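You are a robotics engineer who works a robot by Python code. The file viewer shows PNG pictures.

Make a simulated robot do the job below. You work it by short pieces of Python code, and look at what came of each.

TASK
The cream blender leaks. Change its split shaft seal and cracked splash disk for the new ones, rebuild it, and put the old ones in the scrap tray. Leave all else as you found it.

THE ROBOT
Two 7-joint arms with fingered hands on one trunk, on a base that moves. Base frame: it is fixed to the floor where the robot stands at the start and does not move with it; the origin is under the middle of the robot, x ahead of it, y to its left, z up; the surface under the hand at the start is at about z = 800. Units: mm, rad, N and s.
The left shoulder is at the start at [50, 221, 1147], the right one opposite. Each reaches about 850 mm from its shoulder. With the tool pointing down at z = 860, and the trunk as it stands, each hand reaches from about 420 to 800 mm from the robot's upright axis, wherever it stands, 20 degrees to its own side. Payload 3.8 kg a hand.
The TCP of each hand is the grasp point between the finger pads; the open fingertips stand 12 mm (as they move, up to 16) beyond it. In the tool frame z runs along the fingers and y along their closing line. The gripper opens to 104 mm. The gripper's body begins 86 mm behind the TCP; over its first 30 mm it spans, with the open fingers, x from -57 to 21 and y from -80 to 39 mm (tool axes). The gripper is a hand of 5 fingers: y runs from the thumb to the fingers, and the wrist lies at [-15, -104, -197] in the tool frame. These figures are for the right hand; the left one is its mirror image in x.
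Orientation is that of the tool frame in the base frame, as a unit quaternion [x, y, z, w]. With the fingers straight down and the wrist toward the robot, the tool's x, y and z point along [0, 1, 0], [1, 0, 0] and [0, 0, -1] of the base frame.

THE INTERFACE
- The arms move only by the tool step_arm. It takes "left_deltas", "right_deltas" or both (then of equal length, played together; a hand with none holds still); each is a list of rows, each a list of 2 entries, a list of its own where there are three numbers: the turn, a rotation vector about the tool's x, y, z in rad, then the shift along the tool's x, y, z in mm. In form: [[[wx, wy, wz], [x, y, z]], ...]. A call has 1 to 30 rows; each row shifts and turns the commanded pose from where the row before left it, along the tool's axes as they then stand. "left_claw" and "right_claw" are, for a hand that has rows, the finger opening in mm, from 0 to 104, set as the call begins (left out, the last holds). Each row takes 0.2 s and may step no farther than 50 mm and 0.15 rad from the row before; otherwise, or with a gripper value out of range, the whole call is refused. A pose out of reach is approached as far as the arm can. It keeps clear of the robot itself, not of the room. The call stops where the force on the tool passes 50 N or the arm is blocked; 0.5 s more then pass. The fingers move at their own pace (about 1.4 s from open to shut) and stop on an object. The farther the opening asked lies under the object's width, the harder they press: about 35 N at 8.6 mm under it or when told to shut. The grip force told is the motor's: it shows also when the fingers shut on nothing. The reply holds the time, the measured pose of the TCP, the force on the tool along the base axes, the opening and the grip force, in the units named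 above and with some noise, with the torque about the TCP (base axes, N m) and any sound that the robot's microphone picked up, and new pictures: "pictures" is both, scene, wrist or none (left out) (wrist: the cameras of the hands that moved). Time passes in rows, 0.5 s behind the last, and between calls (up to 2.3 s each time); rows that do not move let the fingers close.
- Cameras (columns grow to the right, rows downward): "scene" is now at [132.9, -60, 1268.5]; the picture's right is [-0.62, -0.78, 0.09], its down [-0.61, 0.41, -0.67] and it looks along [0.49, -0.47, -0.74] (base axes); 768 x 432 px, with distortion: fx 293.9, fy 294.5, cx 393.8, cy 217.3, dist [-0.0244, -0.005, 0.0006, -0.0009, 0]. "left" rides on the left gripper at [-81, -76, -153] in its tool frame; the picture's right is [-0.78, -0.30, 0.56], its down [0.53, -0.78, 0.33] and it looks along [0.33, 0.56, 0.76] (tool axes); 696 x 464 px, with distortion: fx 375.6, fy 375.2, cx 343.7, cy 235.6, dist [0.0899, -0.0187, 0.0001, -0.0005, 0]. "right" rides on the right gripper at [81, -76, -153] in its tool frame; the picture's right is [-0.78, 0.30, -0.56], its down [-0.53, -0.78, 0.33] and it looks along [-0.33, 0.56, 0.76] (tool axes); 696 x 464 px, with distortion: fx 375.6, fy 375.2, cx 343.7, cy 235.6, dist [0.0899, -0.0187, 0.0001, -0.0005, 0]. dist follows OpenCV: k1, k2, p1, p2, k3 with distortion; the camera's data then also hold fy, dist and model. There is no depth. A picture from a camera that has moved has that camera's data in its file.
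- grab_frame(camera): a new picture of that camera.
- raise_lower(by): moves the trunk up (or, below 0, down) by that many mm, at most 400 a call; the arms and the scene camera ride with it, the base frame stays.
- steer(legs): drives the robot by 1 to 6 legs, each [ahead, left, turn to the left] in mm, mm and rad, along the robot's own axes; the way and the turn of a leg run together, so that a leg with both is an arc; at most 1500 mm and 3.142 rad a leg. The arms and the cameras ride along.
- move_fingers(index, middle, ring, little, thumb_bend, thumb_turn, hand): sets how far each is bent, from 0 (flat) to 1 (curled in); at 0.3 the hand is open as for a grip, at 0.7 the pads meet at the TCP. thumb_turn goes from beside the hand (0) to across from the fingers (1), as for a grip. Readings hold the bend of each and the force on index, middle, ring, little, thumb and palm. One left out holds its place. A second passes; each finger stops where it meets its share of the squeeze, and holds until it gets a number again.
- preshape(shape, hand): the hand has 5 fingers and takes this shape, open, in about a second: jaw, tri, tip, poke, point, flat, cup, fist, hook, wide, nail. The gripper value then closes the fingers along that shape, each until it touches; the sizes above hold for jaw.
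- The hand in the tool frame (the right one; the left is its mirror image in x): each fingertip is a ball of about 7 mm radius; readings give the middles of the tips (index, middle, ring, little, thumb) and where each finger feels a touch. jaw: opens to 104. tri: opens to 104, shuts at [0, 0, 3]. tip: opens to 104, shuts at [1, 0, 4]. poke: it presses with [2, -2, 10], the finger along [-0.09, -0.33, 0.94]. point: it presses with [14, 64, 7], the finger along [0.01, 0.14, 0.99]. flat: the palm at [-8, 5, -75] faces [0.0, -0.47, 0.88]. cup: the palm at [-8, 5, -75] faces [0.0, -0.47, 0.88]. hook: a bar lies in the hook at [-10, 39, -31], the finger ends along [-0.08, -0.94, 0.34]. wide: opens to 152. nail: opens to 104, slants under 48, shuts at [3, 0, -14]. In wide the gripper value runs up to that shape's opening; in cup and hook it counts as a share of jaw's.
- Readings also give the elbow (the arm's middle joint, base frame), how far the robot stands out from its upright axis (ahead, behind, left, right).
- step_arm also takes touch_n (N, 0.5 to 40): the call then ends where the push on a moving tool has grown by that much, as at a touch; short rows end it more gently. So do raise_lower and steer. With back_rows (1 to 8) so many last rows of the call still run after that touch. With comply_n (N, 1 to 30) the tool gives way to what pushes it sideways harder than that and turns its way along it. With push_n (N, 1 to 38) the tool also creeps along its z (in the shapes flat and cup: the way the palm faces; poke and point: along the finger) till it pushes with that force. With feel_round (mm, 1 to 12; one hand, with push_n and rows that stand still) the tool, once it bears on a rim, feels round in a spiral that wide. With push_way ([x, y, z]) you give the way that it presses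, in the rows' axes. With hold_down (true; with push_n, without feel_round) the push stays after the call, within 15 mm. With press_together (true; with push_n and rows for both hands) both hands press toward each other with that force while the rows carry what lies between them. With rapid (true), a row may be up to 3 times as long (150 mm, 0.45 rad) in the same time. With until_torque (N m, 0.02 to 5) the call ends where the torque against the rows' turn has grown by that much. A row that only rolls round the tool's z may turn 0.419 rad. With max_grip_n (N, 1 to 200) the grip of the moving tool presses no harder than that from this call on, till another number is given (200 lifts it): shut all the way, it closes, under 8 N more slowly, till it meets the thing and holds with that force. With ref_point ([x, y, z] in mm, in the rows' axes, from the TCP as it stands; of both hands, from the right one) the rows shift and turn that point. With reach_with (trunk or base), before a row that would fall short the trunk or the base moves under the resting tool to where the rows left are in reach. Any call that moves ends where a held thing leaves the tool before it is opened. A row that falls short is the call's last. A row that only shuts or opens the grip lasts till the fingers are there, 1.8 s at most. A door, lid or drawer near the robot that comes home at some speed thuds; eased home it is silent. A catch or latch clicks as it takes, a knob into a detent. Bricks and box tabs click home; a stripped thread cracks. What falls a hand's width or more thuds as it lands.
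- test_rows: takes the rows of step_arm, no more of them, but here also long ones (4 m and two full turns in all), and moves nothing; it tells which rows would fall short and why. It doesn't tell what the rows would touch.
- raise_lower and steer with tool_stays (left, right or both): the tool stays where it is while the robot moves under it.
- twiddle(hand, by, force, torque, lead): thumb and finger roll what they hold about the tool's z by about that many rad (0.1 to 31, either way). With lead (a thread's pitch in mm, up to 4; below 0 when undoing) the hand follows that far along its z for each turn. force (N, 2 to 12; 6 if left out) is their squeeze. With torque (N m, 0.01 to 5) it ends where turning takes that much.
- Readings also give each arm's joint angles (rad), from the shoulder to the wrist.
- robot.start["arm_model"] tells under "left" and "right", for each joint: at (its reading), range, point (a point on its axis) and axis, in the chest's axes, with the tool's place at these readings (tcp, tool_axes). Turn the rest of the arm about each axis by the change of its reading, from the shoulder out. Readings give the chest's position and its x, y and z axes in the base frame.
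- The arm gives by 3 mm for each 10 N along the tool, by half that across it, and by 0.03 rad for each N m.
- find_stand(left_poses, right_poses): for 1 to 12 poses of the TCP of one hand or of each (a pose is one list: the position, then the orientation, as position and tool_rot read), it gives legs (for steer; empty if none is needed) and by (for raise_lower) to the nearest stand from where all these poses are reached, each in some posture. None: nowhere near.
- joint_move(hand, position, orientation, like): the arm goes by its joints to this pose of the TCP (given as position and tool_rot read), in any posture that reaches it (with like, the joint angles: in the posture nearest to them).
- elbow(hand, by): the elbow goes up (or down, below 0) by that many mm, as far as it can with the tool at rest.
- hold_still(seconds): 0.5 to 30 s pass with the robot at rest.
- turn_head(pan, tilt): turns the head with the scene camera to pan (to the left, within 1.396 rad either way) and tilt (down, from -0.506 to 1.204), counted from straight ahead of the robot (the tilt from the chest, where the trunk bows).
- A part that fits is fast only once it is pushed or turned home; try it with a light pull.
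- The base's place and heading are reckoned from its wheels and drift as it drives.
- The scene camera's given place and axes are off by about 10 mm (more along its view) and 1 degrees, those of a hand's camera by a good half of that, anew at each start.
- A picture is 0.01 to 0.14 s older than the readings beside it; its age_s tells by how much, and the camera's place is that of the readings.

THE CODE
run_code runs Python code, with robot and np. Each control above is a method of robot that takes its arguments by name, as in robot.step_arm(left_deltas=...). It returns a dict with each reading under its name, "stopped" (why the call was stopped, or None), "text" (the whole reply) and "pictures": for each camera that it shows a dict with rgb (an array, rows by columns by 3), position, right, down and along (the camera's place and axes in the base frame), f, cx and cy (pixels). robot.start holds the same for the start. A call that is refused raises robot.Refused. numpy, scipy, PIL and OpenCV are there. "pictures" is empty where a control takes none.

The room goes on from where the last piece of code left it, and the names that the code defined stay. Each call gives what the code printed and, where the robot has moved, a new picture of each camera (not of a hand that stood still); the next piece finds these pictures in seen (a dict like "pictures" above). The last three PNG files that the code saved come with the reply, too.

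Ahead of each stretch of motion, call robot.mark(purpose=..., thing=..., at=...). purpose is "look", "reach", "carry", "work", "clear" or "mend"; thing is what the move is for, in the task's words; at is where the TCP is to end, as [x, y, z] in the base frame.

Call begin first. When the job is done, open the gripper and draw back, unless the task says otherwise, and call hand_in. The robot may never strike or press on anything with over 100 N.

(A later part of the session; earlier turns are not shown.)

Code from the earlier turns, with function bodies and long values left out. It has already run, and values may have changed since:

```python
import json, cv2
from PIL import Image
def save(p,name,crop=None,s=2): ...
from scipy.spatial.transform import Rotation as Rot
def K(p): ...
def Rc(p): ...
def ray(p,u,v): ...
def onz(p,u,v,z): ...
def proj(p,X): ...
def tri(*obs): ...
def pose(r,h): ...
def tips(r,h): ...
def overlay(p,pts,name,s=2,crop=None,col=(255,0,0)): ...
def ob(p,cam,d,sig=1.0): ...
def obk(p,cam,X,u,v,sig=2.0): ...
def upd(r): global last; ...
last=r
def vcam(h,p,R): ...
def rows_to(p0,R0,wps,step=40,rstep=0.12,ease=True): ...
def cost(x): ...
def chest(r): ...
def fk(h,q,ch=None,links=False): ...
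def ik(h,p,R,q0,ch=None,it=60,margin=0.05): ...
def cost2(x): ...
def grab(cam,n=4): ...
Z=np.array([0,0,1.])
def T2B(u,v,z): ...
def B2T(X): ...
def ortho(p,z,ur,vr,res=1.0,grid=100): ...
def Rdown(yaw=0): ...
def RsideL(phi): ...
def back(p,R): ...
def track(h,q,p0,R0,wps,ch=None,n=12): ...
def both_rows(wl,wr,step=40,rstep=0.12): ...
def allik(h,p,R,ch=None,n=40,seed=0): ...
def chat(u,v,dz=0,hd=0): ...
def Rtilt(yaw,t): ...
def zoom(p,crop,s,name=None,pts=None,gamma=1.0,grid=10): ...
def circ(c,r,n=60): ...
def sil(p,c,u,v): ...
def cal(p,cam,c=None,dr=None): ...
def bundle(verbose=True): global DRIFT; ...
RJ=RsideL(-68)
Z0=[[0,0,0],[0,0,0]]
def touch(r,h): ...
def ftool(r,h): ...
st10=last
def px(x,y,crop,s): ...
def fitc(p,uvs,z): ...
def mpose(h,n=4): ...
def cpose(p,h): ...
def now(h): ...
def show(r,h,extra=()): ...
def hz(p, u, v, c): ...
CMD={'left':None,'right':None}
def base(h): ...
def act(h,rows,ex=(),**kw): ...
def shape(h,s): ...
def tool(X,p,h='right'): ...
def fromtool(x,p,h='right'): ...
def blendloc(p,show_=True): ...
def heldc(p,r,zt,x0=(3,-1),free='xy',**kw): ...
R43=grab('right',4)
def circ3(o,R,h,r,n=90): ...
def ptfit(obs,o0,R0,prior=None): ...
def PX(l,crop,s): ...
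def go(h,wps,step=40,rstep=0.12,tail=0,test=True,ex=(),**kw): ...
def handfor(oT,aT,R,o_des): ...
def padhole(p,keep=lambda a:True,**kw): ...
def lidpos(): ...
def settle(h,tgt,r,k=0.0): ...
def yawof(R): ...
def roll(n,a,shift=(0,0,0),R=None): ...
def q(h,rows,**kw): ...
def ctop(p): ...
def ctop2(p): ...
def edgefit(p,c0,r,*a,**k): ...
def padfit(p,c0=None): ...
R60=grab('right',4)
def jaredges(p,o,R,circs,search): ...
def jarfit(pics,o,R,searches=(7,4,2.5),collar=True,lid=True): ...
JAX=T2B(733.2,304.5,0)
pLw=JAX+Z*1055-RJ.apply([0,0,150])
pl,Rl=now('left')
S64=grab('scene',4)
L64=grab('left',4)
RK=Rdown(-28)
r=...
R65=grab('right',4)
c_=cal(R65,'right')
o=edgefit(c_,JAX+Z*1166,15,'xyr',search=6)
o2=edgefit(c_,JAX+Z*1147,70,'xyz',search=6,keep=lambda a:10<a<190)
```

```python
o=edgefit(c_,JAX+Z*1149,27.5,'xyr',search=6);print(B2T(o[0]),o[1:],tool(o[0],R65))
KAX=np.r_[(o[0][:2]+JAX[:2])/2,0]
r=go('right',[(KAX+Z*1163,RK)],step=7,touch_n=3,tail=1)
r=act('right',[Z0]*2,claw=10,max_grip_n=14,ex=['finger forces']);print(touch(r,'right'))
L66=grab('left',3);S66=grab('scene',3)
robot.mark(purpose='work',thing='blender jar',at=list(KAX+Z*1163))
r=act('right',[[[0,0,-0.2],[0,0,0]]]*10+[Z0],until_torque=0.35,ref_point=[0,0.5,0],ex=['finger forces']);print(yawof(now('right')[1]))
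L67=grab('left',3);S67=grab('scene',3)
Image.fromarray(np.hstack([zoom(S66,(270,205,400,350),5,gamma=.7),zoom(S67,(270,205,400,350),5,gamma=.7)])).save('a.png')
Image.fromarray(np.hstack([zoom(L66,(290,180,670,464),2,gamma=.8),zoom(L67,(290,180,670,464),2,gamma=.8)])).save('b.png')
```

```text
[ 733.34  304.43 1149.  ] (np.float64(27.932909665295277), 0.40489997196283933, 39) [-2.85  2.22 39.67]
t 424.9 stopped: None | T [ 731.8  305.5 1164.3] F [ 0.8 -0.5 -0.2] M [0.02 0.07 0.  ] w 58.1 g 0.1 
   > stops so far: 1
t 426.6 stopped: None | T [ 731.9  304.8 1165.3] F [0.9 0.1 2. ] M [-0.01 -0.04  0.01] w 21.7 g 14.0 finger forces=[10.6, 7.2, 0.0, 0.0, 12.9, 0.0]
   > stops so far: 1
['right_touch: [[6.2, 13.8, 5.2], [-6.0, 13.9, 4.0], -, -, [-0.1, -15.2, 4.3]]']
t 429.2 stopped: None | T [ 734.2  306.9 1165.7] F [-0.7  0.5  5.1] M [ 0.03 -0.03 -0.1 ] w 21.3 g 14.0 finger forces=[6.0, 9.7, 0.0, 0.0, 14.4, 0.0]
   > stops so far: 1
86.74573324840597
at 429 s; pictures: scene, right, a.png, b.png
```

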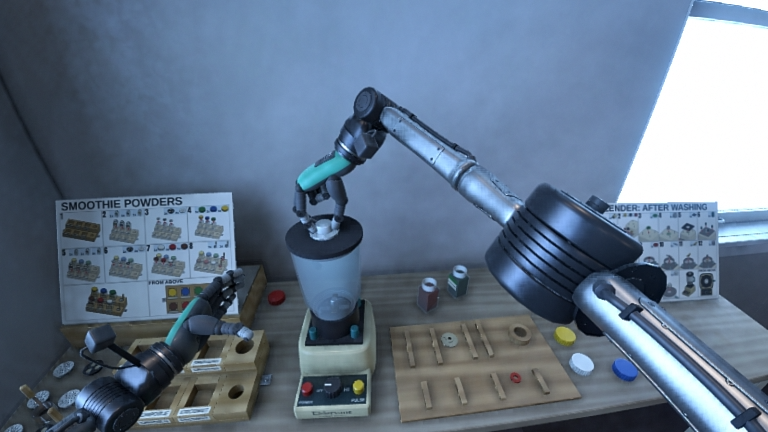

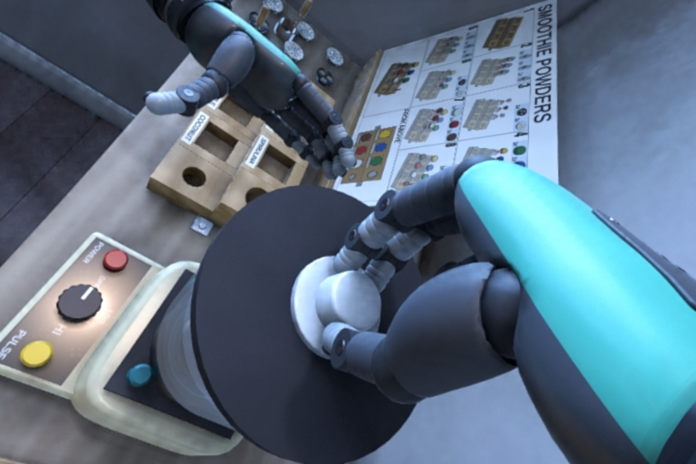

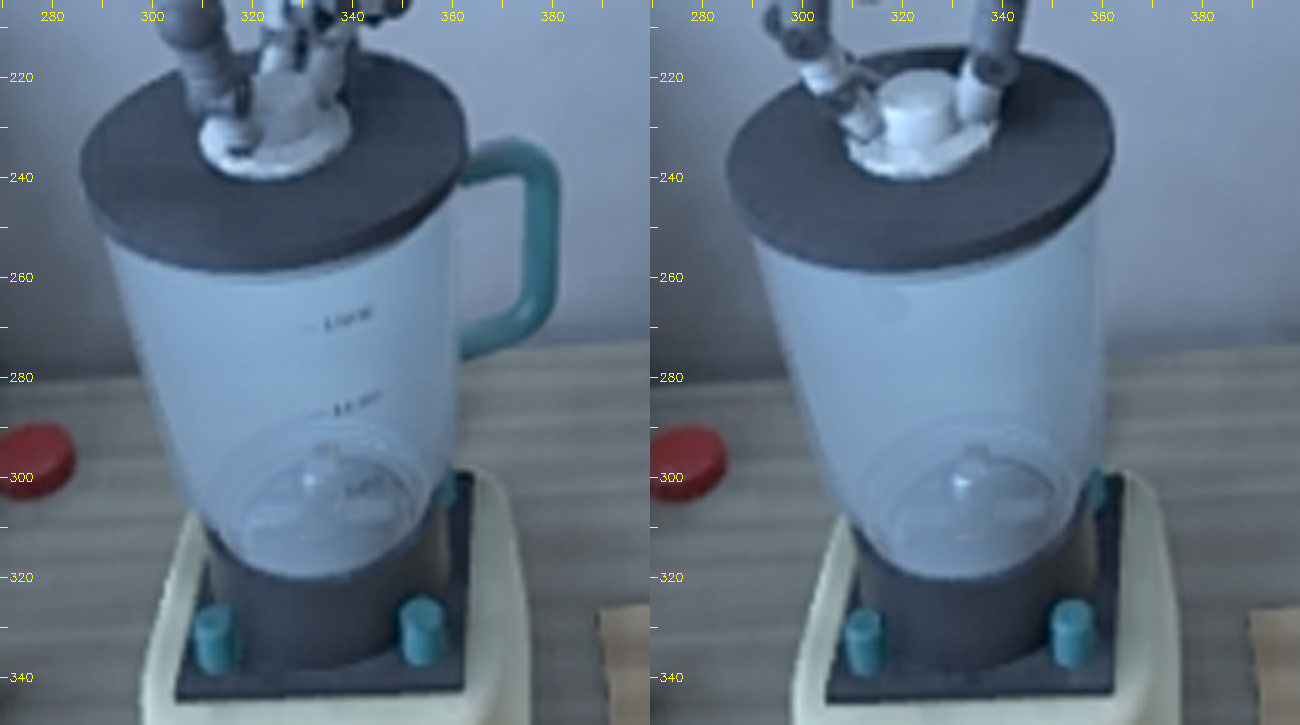

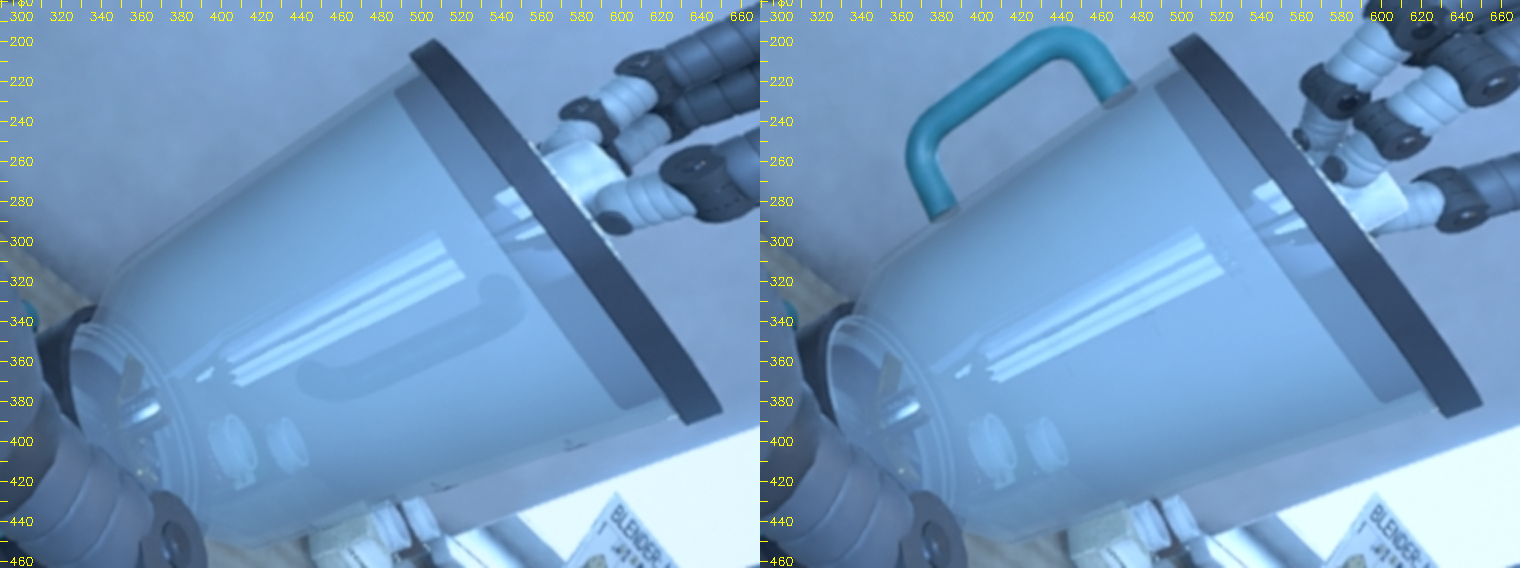

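```python
def lidz(p=None,z0=1149):
    p=grab('left',2) if p is None else p;c_=cal(p,'left');best=None
    for z in (z0-3,z0,z0+3):
        a=edgefit(c_,JAX+Z*z,70,'z',search=4,n=120,keep=lambda a:85<a<190);b=edgefit(c_,JAX+Z*(z-10),70,'z',search=4,n=120,keep=lambda a:85<a<190)
        if best is None or a[3]+b[3]>best[0]: best=(a[3]+b[3],round(a[0][2],2),round(b[0][2]+10,2))
    return best
print(lidz(L64,1147),lidz(L66,1147),lidz(L67))
jt=22+114.7;zk=1165.5;zl=1149
def knobstroke(sign,deg=114,rise=1.1,tq=0.35,grip=14):
    """sign=-1: counter-clockwise seen from above"""
    global zk
    y_start=-28 if sign<0 else 86
    r=q('right',[Z0],claw=48)
    p,R=now('right');a=np.radians(yawof(R)-y_start)
    r=q('right',roll(6,a/6,(KAX+Z*zk-p)*.6,R)+[Z0],claw=48)
    if r['stopped']: print('return',r['stopped']);return r,0,None
    h=lidz(z0=zl);p1,R1=now('right');n=max(2,int(np.ceil(deg/15)))
    r=q('right',[Z0,Z0]+[[[0,0,sign*np.radians(deg)/n],[0,0,sign*rise/n]]]*n,claw=10,max_grip_n=grip,until_torque=tq,ref_point=[0,0.5,0])
    p2,R2=now('right');t=abs(yawof(R2)-yawof(R1))
    print('t',r['time_s'],'lid before',h,B2T(p1).round(1),B2T(p2).round(1),'turned',round(t),'F',B2T(r['right_wrist_force']).round(1),'Mz',r['right_torque'][2],'w',r['right_gripper_width'],r['stopped'],[l for l in r['text'].split('\n') if 'sound' in l or 'click' in l])
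    return r,t,h
ims=[]
for k in range(3):
    r,t,h=knobstroke(-1);jt+=t;zk+=1.0
    if h: zl=h[1]+1
    ims.append(zoom(grab('scene',2),(260,200,410,350),3,gamma=.7,grid=0));print('  total',jt,lidz(z0=zl))
    if r['stopped']: break
Image.fromarray(np.hstack(ims)).save('a.png')
```

```text
(62, np.float64(1149.04), np.float64(1148.98)) (63, np.float64(1147.29), np.float64(1147.26)) (53, np.float64(1150.59), np.float64(1150.52))
t 435.9 lid before (61, np.float64(1150.66), np.float64(1150.53)) [ 732.2  303.2 1163.8] [ 733.3  305.6 1167.6] turned 114 F [2.4 1.2 6.3] Mz -0.08 w 30.2 None []
  total 250.53497238226933 (14, np.float64(1151.48), np.float64(1151.44))
t 443.1 lid before (61, np.float64(1152.04), np.float64(1151.7)) [ 731.6  302.8 1163.9] [ 732.9  304.1 1167.7] turned 114 F [2.6 0.8 7. ] Mz -0.09 w 36.8 None []
  total 364.22708168674166 (23, np.float64(1153.8), np.float64(1153.35))
t 449.7 lid before (42, np.float64(1152.08), np.float64(1152.0)) [ 731.9  304.2 1163.8] [ 732.8  303.8 1168.6] turned 114 F [3.3 0.4 8.7] Mz -0.09 w 36.6 None []
  total 478.17483433895075 (23, np.float64(1153.56), np.float64(1152.65))
at 450 s; pictures: scene, right, a.png
```

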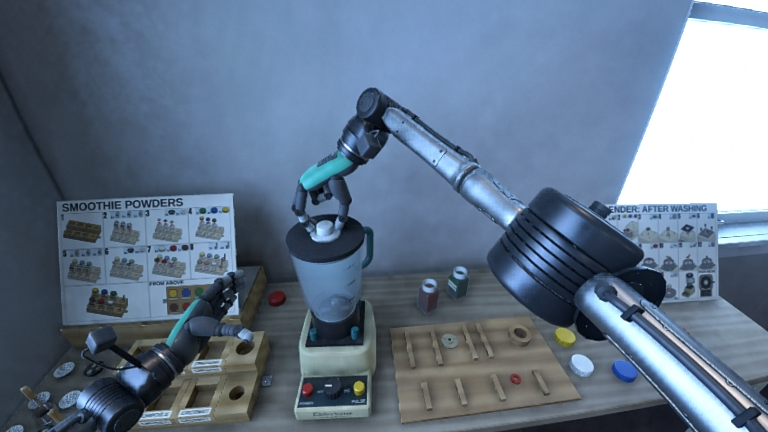

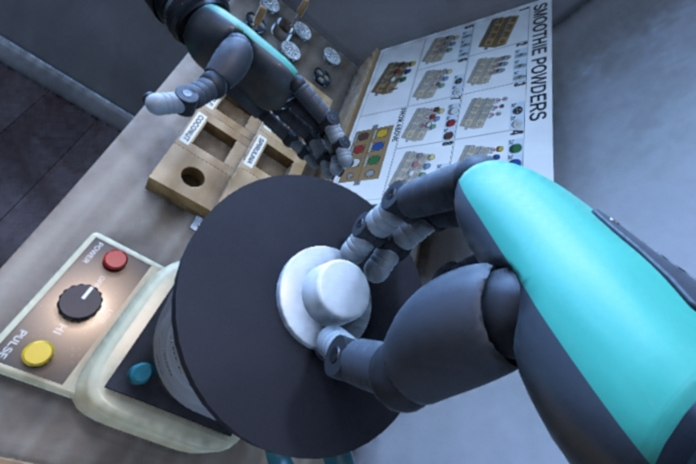

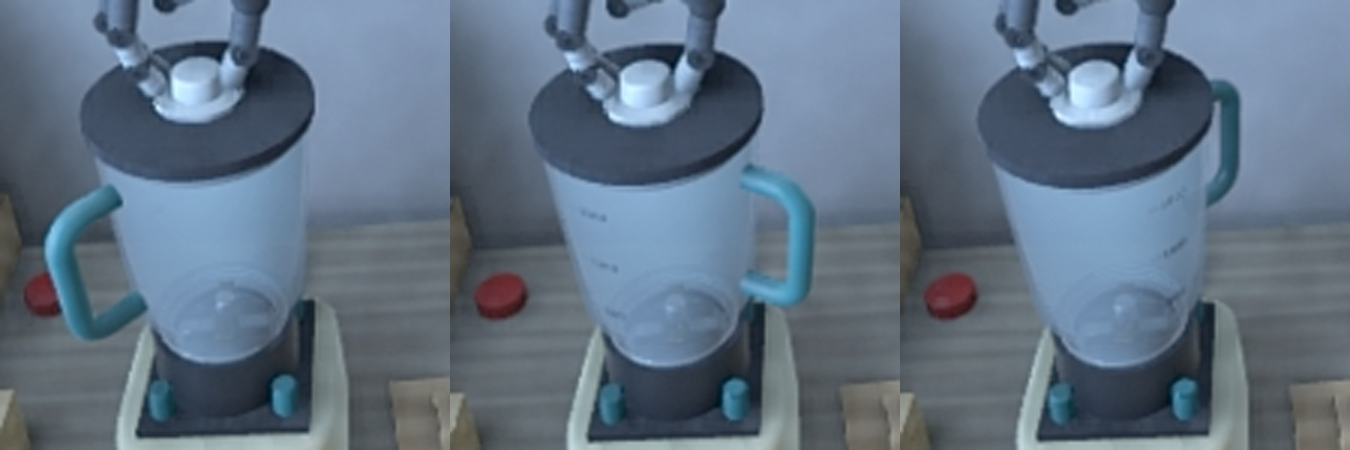

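```python
r=act('right',[[[0,0,0],[0,0,-4]],[[0,0,0],[0,0,-2]],Z0],claw=50)
L68=grab('left',4);S68=grab('scene',4);R68=grab('right',3)
print(lidz(L68,1152))
def handle_az(p,cam,uv,h,o):
    X=onz(cal(p,cam),*uv,o[2]+h);d=B2T(X-o);return np.degrees(np.arctan2(d[1],d[0]))%360,np.hypot(d[0],d[1])
Image.fromarray(np.hstack([zoom(L64,(290,180,670,464),2.3,gamma=.8),zoom(L68,(290,180,670,464),2.3,gamma=.8)])).save('b.png')
Image.fromarray(np.hstack([zoom(S64,(270,205,400,350),5,gamma=.7),zoom(S68,(270,205,400,350),5,gamma=.7)])).save('a.png')
```

```text
t 450.8 stopped: None | T [ 732.1  301.8 1170. ] F [0.  0.4 0.4] M [-0.03 -0.    0.01] w 49.4 g 0.1 
   > stops so far: 1
(47, np.float64(1153.09), np.float64(1152.86))
at 451 s; pictures: scene, right, b.png, a.png
```

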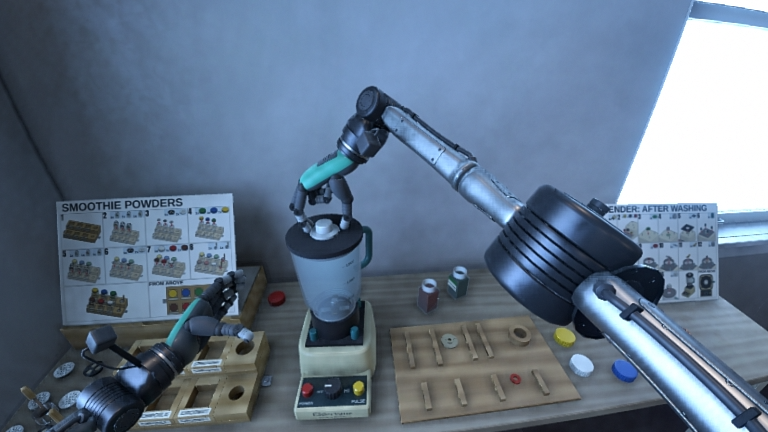

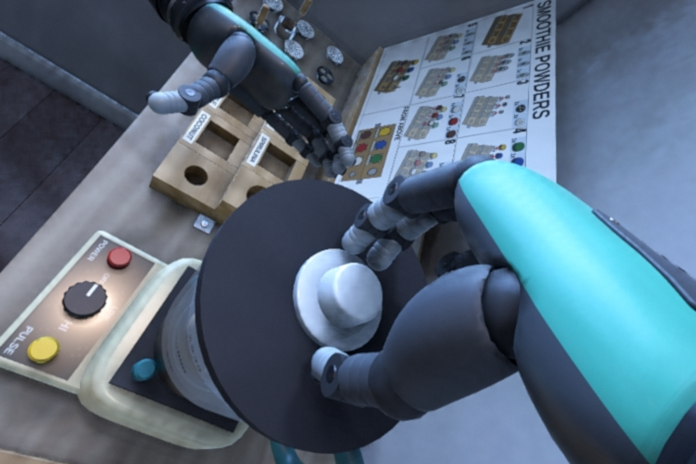

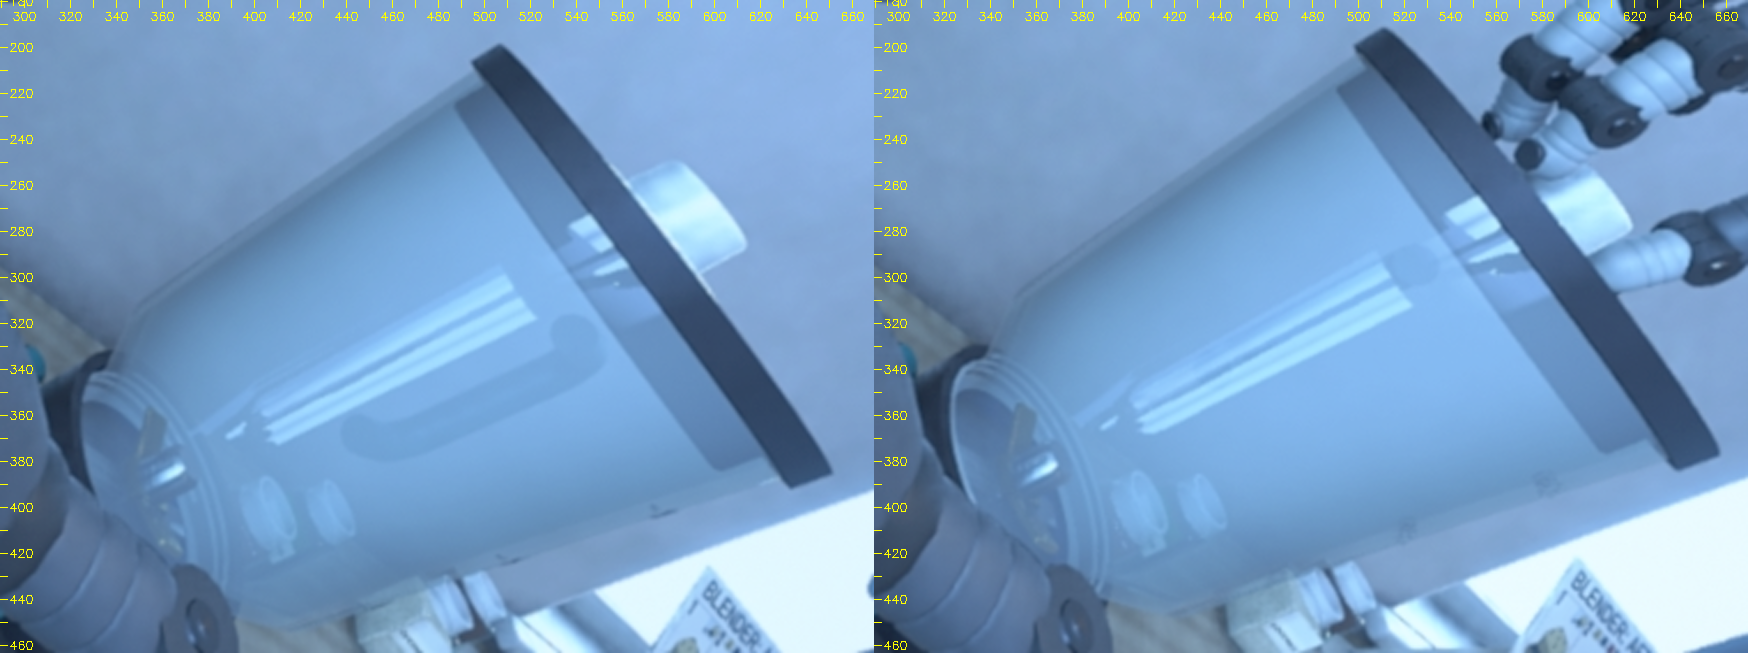

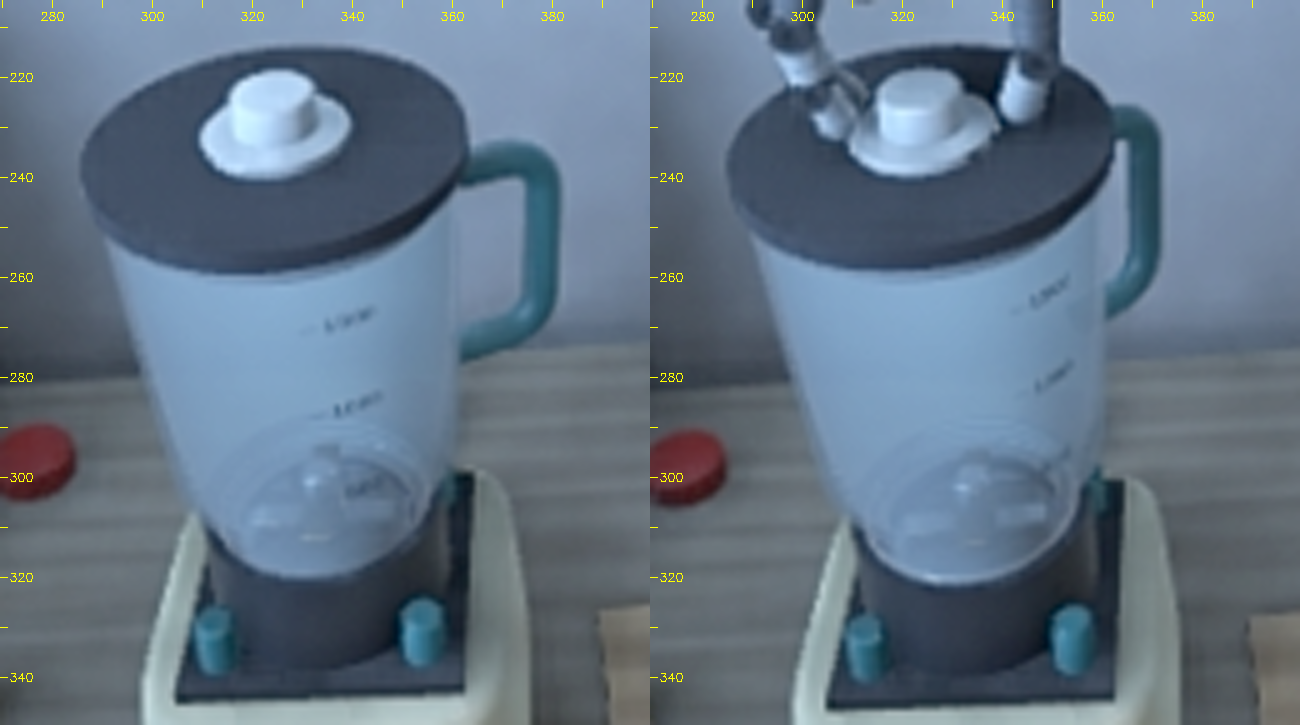

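```python
def knobstroke(sign,deg=114,rise=1.25,tq=0.35,grip=14,opened=False):
    global zk
    y_start=-28 if sign<0 else 86
    if not opened: r=q('right',[[[0,0,0],[0,0,-0.5]],Z0],claw=48)
    p,R=now('right');a=np.radians(yawof(R)-y_start)
    r=q('right',roll(6,a/6,(KAX+Z*zk-p)*[.5,.5,1],R)+[Z0],claw=48)
    if r['stopped']: print('return',r['stopped']);return r,0,None
    h=lidz(z0=zl);p1,R1=now('right');n=max(2,int(np.ceil(deg/15)))
    r=q('right',[Z0,Z0]+[[[0,0,sign*np.radians(deg)/n],[0,0,sign*rise/n]]]*n,claw=10,max_grip_n=grip,until_torque=tq,ref_point=[0,0.5,0])
    p2,R2=now('right');t=abs(yawof(R2)-yawof(R1))
    print('t',r['time_s'],'lid before',h,B2T(p1).round(1),B2T(p2).round(1),'turned',round(t),'F',B2T(r['right_wrist_force']).round(1),'Mz',r['right_torque'][2],'w',r['right_gripper_width'],r['stopped'],[l for l in r['text'].split('\n') if 'sound' in l or 'click' in l])
    return r,t,h
zk=1171;zl=1153;ims=[]
for k in range(3):
    r,t,h=knobstroke(-1,deg=108,opened=(k==0));jt+=t
    if h: zl=h[1]+1;zk=h[1]+19.3
    ims.append(zoom(grab('scene',2),(260,200,410,350),3,gamma=.7,grid=0));print('  total',jt,lidz(z0=zl))
    if r['stopped']: break
Image.fromarray(np.hstack(ims)).save('a.png')
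```

```text
t 455.9 lid before (55, np.float64(1153.15), np.float64(1153.01)) [ 732.5  303.8 1171.6] [ 734.3  303.2 1173.6] turned 108 F [1.6 2.4 0.6] Mz -0.07 w 20.0 None []
  total 585.9909532793057 (23, np.float64(1155.04), np.float64(1154.89))
t 463.0 lid before (50, np.float64(1154.49), np.float64(1154.29)) [ 733.6  303.8 1172. ] [ 734.2  302.7 1174.4] turned 108 F [ 0.4  1.  -1. ] Mz -0.04 w 20.5 None []
  total 694.0128314158153 (20, np.float64(1156.71), np.float64(1156.87))
t 469.9 lid before (49, np.float64(1155.18), np.float64(1154.95)) [ 733.3  303.3 1175.1] [ 733.7  302.9 1176.8] turned 108 F [ 1.2  0.  -0.9] Mz -0.02 w 21.1 None []
  total 802.2486987073294 (25, np.float64(1155.82), np.float64(1155.64))
at 470 s; pictures: scene, right, a.png
```

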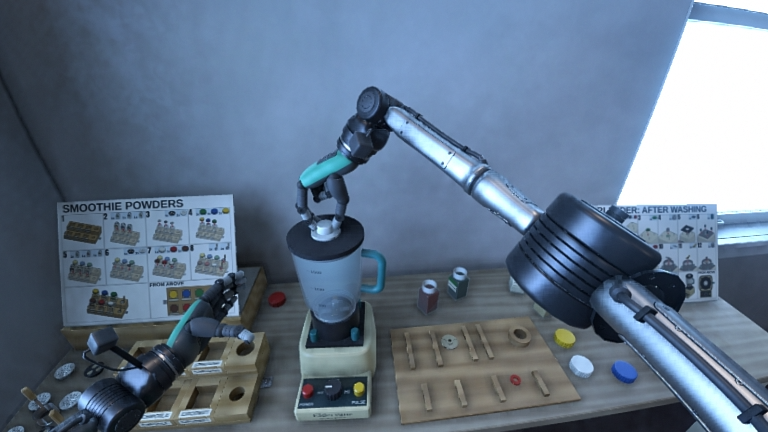

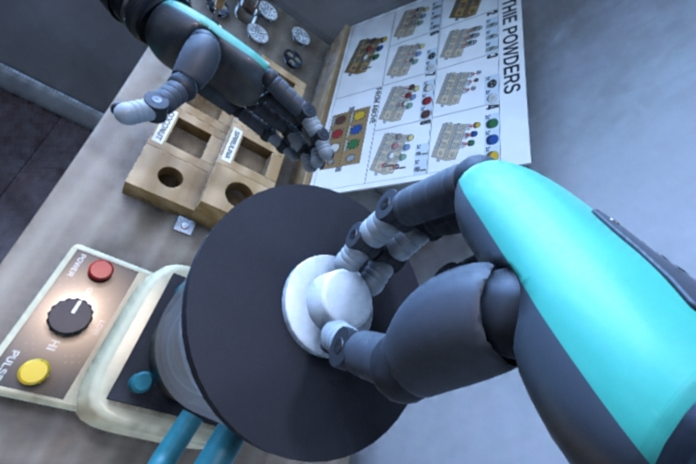

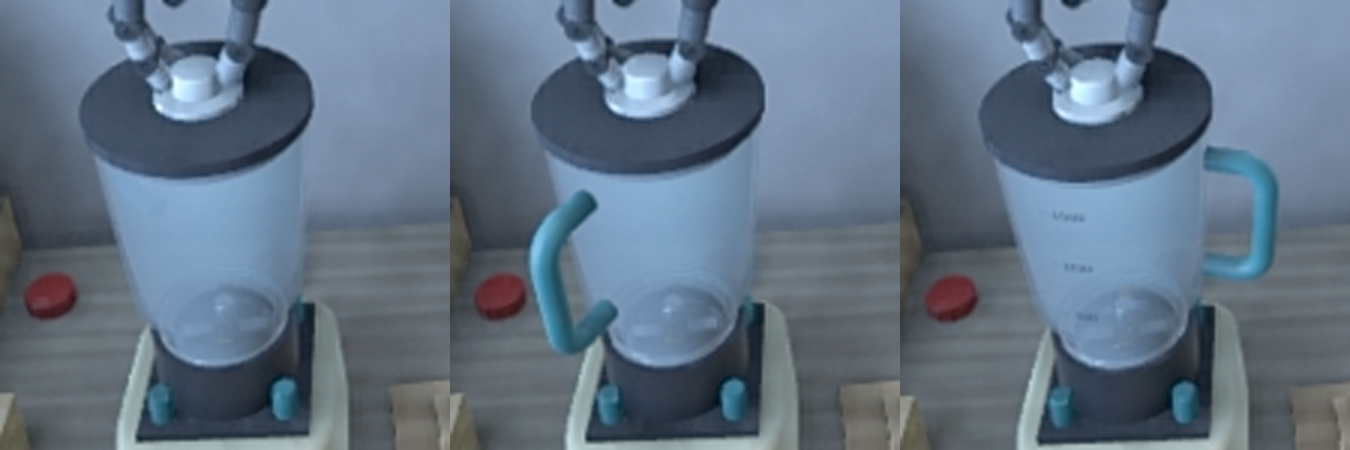

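```python
robot.mark(purpose='clear',thing='lid knob',at=list(T2B(560,-60,1130)))
r=act('right',[[[0,0,0],[0,0,-1]],Z0],claw=52)
L69=grab('left',4);print(lidz(L69,1155))
c_=cal(R43,'right');print('rails',[B2T(onz(c_,u,v,820)).round() for u,v in ((321,222),(333,231),(205,360),(222,375))])
c_=cal(R60,'right');print([B2T(onz(c_,u,v,819)).round() for u,v in ((249,305),(252,314),(329,281),(332,290),(268,372),(272,382),(343,340))])
PP=T2B(733,108,0)
for phi in (-30,-38,-45):
    w=[(JAX+Z*1056,RJ),(JAX+Z*1100,RJ),(PP+Z*1090,RsideL(phi)),(PP+Z*917,RsideL(phi))]
    print(phi,robot.test_rows(left_deltas=rows_to(*now('left'),w,45,.14))['text'].split('\n')[0])
    for dz,chh in ((130,chest(last)),(0,chest(st10))):
        S=allik('left',PP+Z*917,RsideL(phi),chh,n=30);print('   ',dz,[(round(m,2),B2T(e).round().tolist()) for m,q_,e in S[:3]])
```

```text
t 470.7 stopped: None | T [ 733.6  301.8 1178. ] F [-0.1 -0.2 -0.6] M [-0.04 -0.04  0.  ] w 26.1 g 0.0 
   > stops so far: 1
(47, np.float64(1155.23), np.float64(1155.08))
rails [array([762., 142., 820.]), array([763., 132., 820.]), array([666., 144., 820.]), array([666., 134., 820.])]
[array([664., 143., 819.]), array([665., 134., 819.]), array([762., 142., 819.]), array([762., 131., 819.]), array([663.,  78., 819.]), array([664.,  69., 819.]), array([754.,  76., 819.])]
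-30 left hand would fall short: row 14 (row 14: the arm would meet the robot's body; short by 42.0 mm and 0.0 rad; the last pose is in reach with the trunk moved by -100.0 mm; with reach_with the robot looks for a place from which the rows are in reach)
    130 []
    0 [(np.float64(0.16), [322.0, 387.0, 901.0]), (np.float64(0.12), [437.0, 422.0, 999.0]), (np.float64(0.07), [294.0, 365.0, 897.0])]
-38 left hand would fall short: row 14 (row 14: the arm would meet the robot's body; short by 10.0 mm and 0.0 rad; the last pose is in reach with the trunk moved by -100.0 mm; with reach_with the robot looks for a place from which the rows are in reach)
    130 []
    0 [(np.float64(0.31), [341.0, 428.0, 900.0]), (np.float64(0.25), [317.0, 411.0, 890.0]), (np.float64(0.13), [444.0, 453.0, 1002.0])]
-45 every row is in reach
    130 [(np.float64(0.15), [331.0, 381.0, 1075.0]), (np.float64(0.12), [321.0, 376.0, 1069.0]), (np.float64(0.1), [314.0, 372.0, 1067.0])]
    0 [(np.float64(0.33), [321.0, 436.0, 887.0]), (np.float64(0.19), [281.0, 399.0, 879.0]), (np.float64(0.16), [273.0, 391.0, 879.0])]
at 471 s; pictures: scene, right
```

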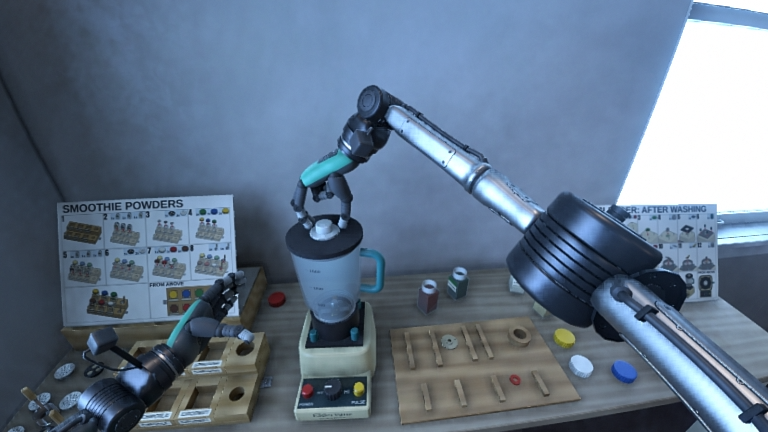

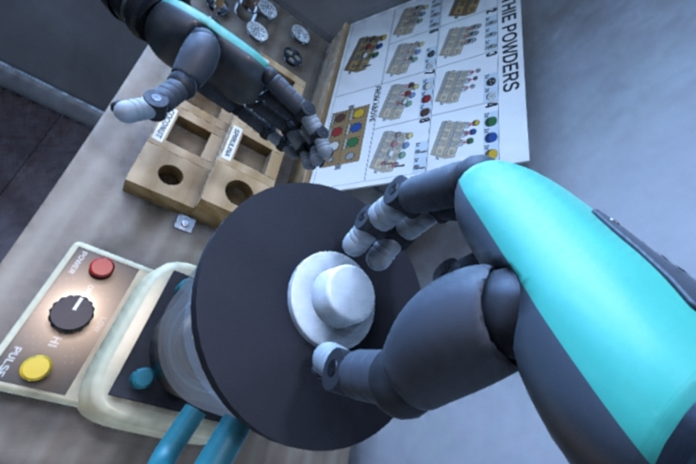

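```python
pS=grab('scene',3);pL=grab('left',3);pR=grab('right',3)
Image.fromarray(cv2.resize(pS['rgb'],None,fx=2,fy=2,interpolation=cv2.INTER_CUBIC)).save('s.png')
Image.fromarray(cv2.resize(pL['rgb'],None,fx=1.5,fy=1.5,interpolation=cv2.INTER_CUBIC)).save('l.png')
Image.fromarray(cv2.resize(pR['rgb'],None,fx=1.5,fy=1.5,interpolation=cv2.INTER_CUBIC)).save('r.png')
r=robot.grab_frame(camera='scene');print(r['text'])
print(JAX,B2T(JAX),KAX,B2T(KAX),zk,zl)
```

```text
taken
[793.41 -28.23   0.  ] [733.2 304.5   0. ] [793.46 -28.29   0.  ] [733.27 304.46   0.  ] 1174.48 1156.18
at 471 s; pictures: s.png, l.png, r.png
```

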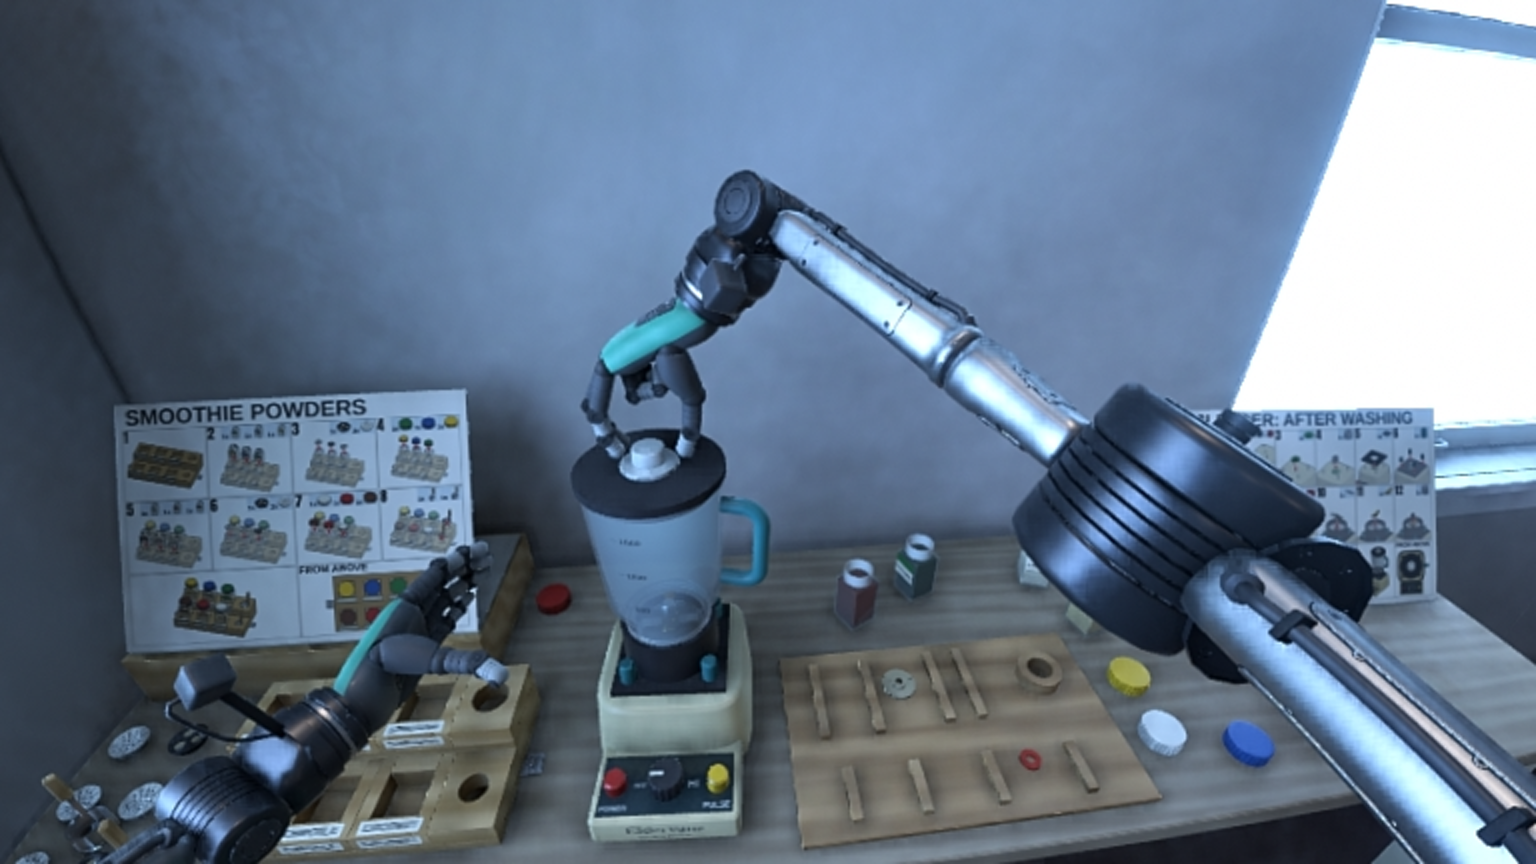

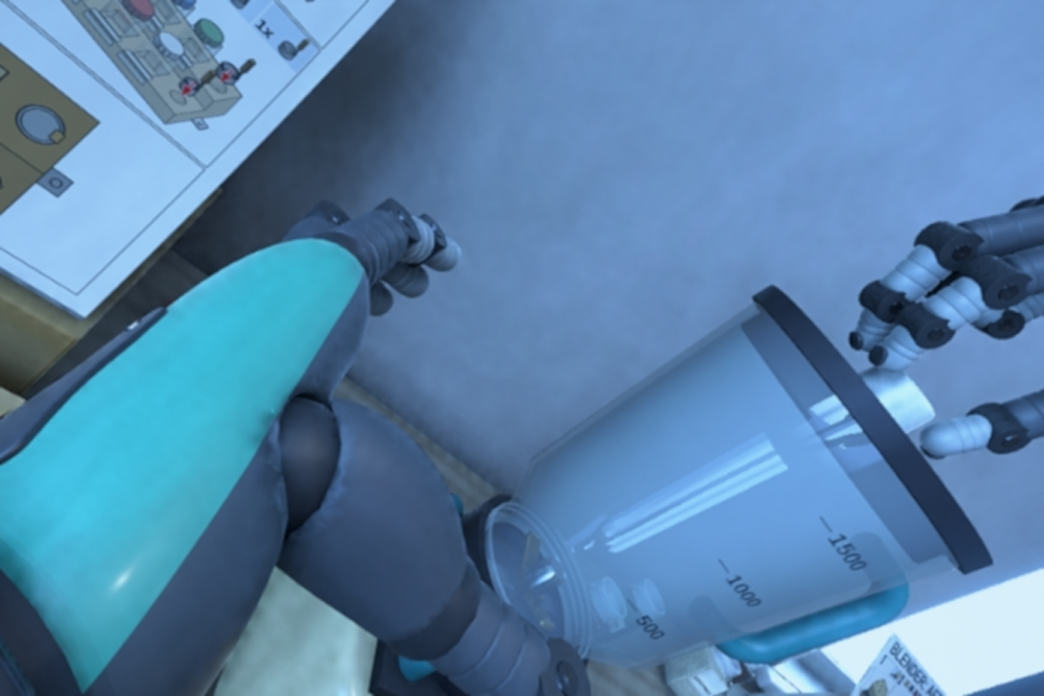

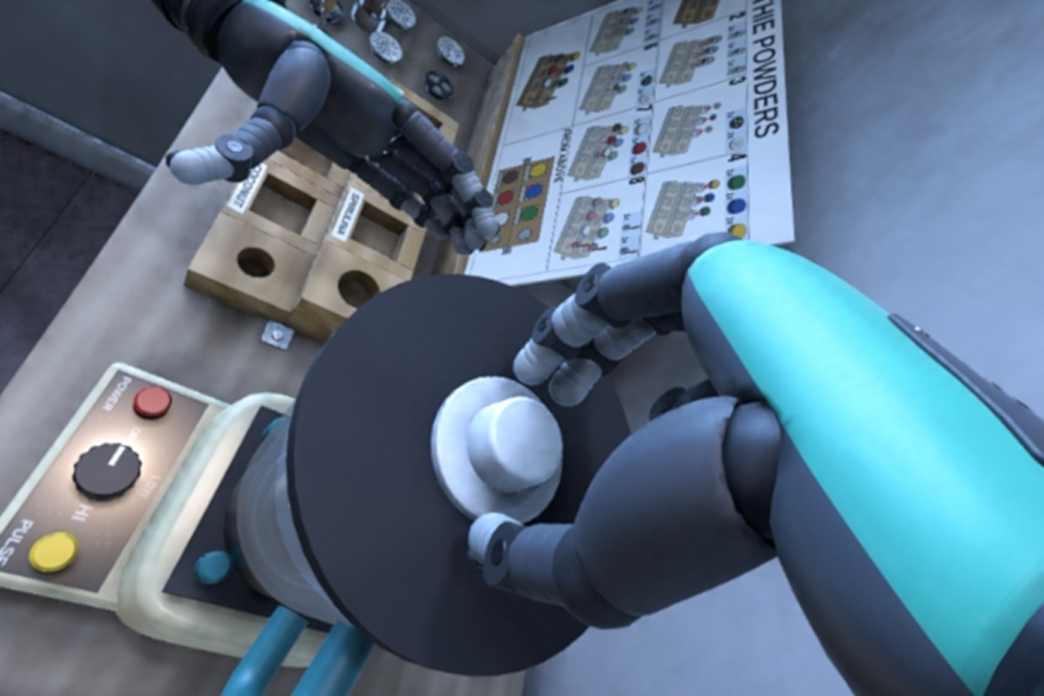

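```python
def go2(wl,wr,step=40,rstep=0.12,tail=0,test=True,dry=False,**kw):
    pl,Rl=base('left');pr,Rr=base('right')
    rl=rows_to(pl,Rl,wl,*(step if isinstance(step,tuple) else (step,step))[:1],rstep);rr=rows_to(pr,Rr,wr,(step[1] if isinstance(step,tuple) else step),rstep)
    n=max(len(rl),len(rr))+tail;print('rows',len(rl),len(rr))
    rl+=[Z0]*(n-len(rl));rr+=[Z0]*(n-len(rr));assert n<=30
    if test:
        t=robot.test_rows(left_deltas=rl,right_deltas=rr)
        if dry: print(t['text']);return
        if 'would fall short' in t['text']: print(t['text']); raise RuntimeError('short')
    r=upd(robot.step_arm(left_deltas=rl,right_deltas=rr,**kw));show(r,'left');show(r,'right')
    settle('left',(np.array(wl[-1][0],float),wl[-1][1]),r);settle('right',(np.array(wr[-1][0],float),wr[-1][1]),r)
    if r['stopped'] and 'touch_n' not in kw: raise RuntimeError('unexpected stop')
    return r
print(CMD['left'] and B2T(CMD['left'][0]),CMD['right'], B2T(now('left')[0]),B2T(now('right')[0]),yawof(now('right')[1]))
zoom(cal(pS,'scene'),(370,300,600,432),6,'a.png',gamma=.8)
# jar axis from lid
o0=JAX+Z*(1155.2-236)
o,Rj,e=jarfit([(pS,'scene'),(pL,'left'),(pR,'right')],o0,Rot.identity(),collar=False)
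print(B2T(o).round(1),B2T(o+Rj.apply(Z)*236).round(1),B2T(Rj.apply(Z)).round(3),e)
pg=JAX+Z*1060-RJ.apply([0,4,3]);print(B2T(pg))
go2([(pg,RJ)],[(T2B(730,298,1225),Rdown(78)),(T2B(640,130,1240),Rdown(55)),(T2B(570,-50,1200),Rdown(40))],step=(16,45),dry=True)
print(last['text'])
```

```text
None None [ 677.14  443.66 1052.82] [ 733.56  301.55 1178.01] 79.78098386163471
[736.3 304.6 919.9] [ 733.7  305.5 1155.9] [-0.01  0.    1.  ] 0.44627426506241896
[ 728.37  305.78 1060.  ]
rows 10 12
every row is in reach
left fingertips at the last pose, as now bent (base frame): [[873.0, -14.0, 1066.0], [873.0, -15.0, 1049.0], [873.0, -11.0, 1033.0], [869.0, 10.0, 1014.0], [706.0, -6.0, 1060.0]]
right fingertips at the last pose, as now bent (base frame): [[528.0, -266.0, 1197.0], [534.0, -281.0, 1198.0], [500.0, -308.0, 1262.0], [502.0, -319.0, 1268.0], [468.0, -290.0, 1198.0]]
time_s: 470.7
left_position: [799.5, 121.4, 1052.6]
left_tool_rot: [-0.512, -0.487, 0.513, -0.488]
left_wrist_force: [-0.2, -0.8, 0.2]
left_torque: [0.03, 0.0, 0.01]
left_gripper_width: 151.1
left_gripper_force: 0.1
left_shape: wide
left_bend: [0.14, 0.16, 0.13, 0.0, 0.0, 1.0]
left_finger forces: [0.0, 0.0, 0.0, 0.0, 0.0, 0.0]
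left_fingertips: [[-6.2, 83.2, -13.8], [10.6, 83.4, -12.9], [26.9, 83.2, -17.4], [46.0, 77.5, -37.7], [-0.3, -83.0, -15.2]]
left_joint angles: [0.272, 1.021, -0.677, 1.749, 0.803, 0.239, 1.726]
left_elbow: [496.3, 564.7, 1131.4]
right_position: [792.1, -31.0, 1178.6]
right_tool_rot: [0.299, 0.954, 0.003, 0.004]
right_wrist_force: [-0.2, -0.1, -0.6]
right_torque: [-0.05, -0.02, 0.0]
right_gripper_width: 26.1
right_gripper_force: 0.0
right_shape: tri
right_bend: [0.58, 0.6, 1.0, 1.0, 0.59, 1.0]
right_finger forces: [0.3, 0.5, 0.1, 0.0, 0.0, 0.0]
right_fingertips: [[8.2, 21.9, 4.7], [-7.8, 19.2, 3.5], [-24.5, -6.5, -65.3], [-37.1, -5.7, -71.2], [1.1, -23.4, 2.7]]
right_touch: [[7.5, 16.0, 4.8], [-4.8, 13.7, 4.8], -, -, -]
right_joint angles: [1.552, 0.072, -1.056, 0.735, 1.606, -1.4, -0.778]
right_elbow: [428.4, -147.3, 1289.7]
right joints allow a turn about the tool's z of: [2.269, -0.175]
trunk travel left (down, up): [-358.0, 99.0]
robot x, y, heading: [231.3, 177.9, -0.433]
stands out: [660.0, 382.0, 538.0, 330.0]
chest position: [214.5, 187.5, 1289.6]
chest axes: [[0.9091, -0.4157, -0.0262], [0.4159, 0.9094, -0.0002], [0.024, -0.0107, 0.9997]]
head pan, tilt: [-0.12, 0.499]
stops so far: 1
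at 471 s; pictures: scene, a.png
```

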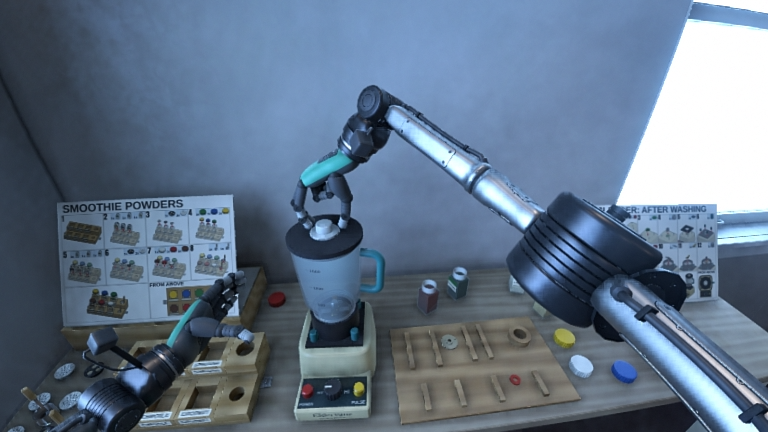

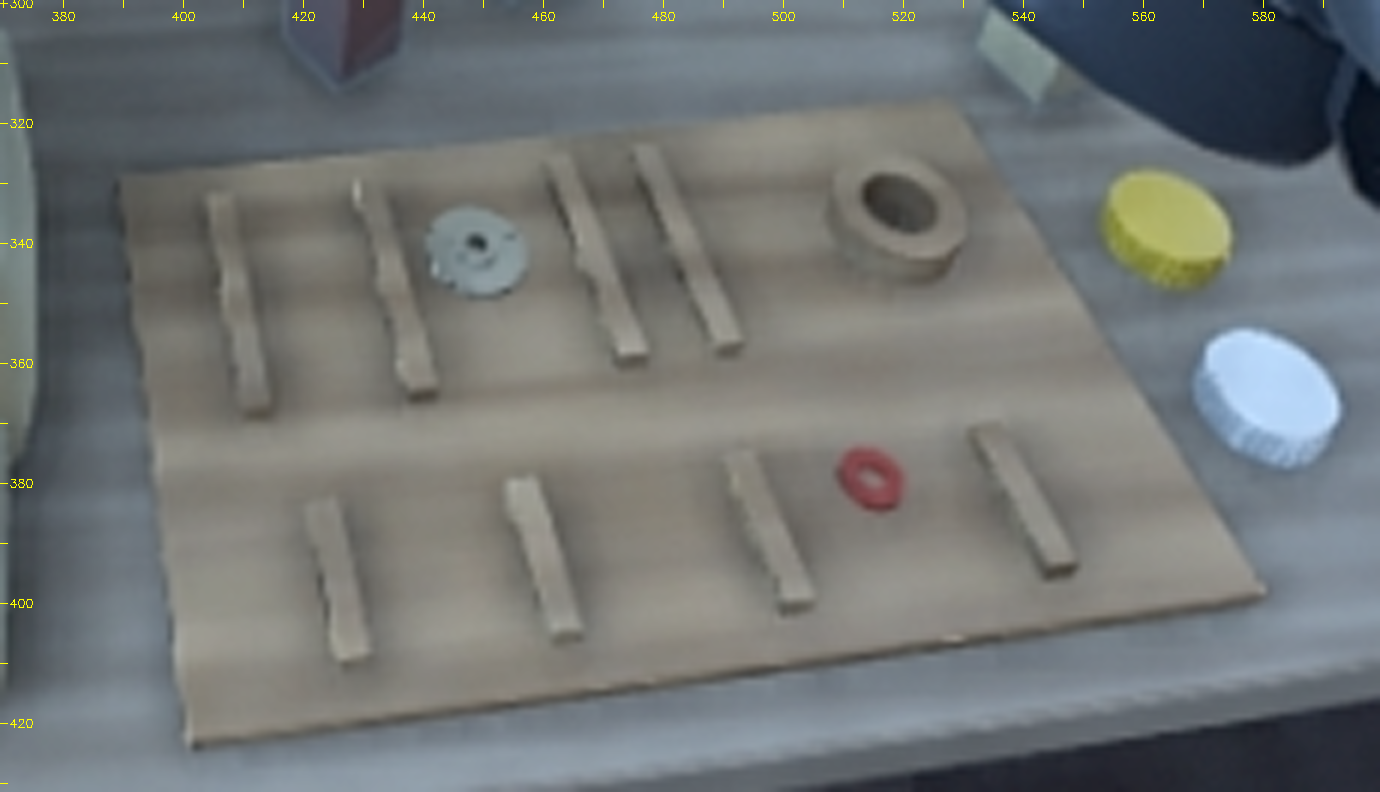

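```python
robot.mark(purpose='reach',thing='blender jar',at=list(map(float,pg)))
r=go2([(pg,RJ)],[(T2B(733,301,1203),Rdown(79)),(T2B(725,290,1235),Rdown(76)),(T2B(640,130,1240),Rdown(55)),(T2B(570,-50,1200),Rdown(40))],step=(13,42),tail=1,touch_n=None) if False else go2([(pg,RJ)],[(T2B(733,301,1203),Rdown(79)),(T2B(725,290,1235),Rdown(76)),(T2B(640,130,1240),Rdown(55)),(T2B(570,-50,1200),Rdown(40))],step=(13,42),tail=1)
print(r['left_finger forces'],touch(r,'left'))
pS=grab('scene',3);pL=grab('left',3);pR=grab('right',3)
o,Rj,e=jarfit([(pS,'scene'),(pL,'left')],o,Rj,collar=False)
print(B2T(o).round(1),B2T(o+Rj.apply(Z)*236).round(1),B2T(Rj.apply(Z)).round(3),e)
p,R=now('left');print('axis in tool',R.inv().apply(JAX+Z*p[2]-p))
```

```text
rows 12 12
t 474.9 stopped: None | T [ 729.9  304.4 1060.9] F [-2.8  0.8  2.4] M [0.   0.04 0.04] w 151.1 g 0.1 
   > stops so far: 1
t 474.9 stopped: None | T [ 572.4  -51.  1199.7] F [-0.2 -0.4  0.5] M [-0.01 -0.   -0.01] w 52.7 g 0.1 
   > stops so far: 1
[0.0, 0.0, 0.0, 0.0, 2.2, 0.0] ['left_touch: [-, -, -, -, [2.8, -44.2, -40.7]]']
[734.  306.1 920.2] [ 731.8  306.6 1156.2] [-0.01  0.    1.  ] 0.41825308054213506
axis in tool [0.   3.14 1.18]
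at 475 s; pictures: scene, right, left
```

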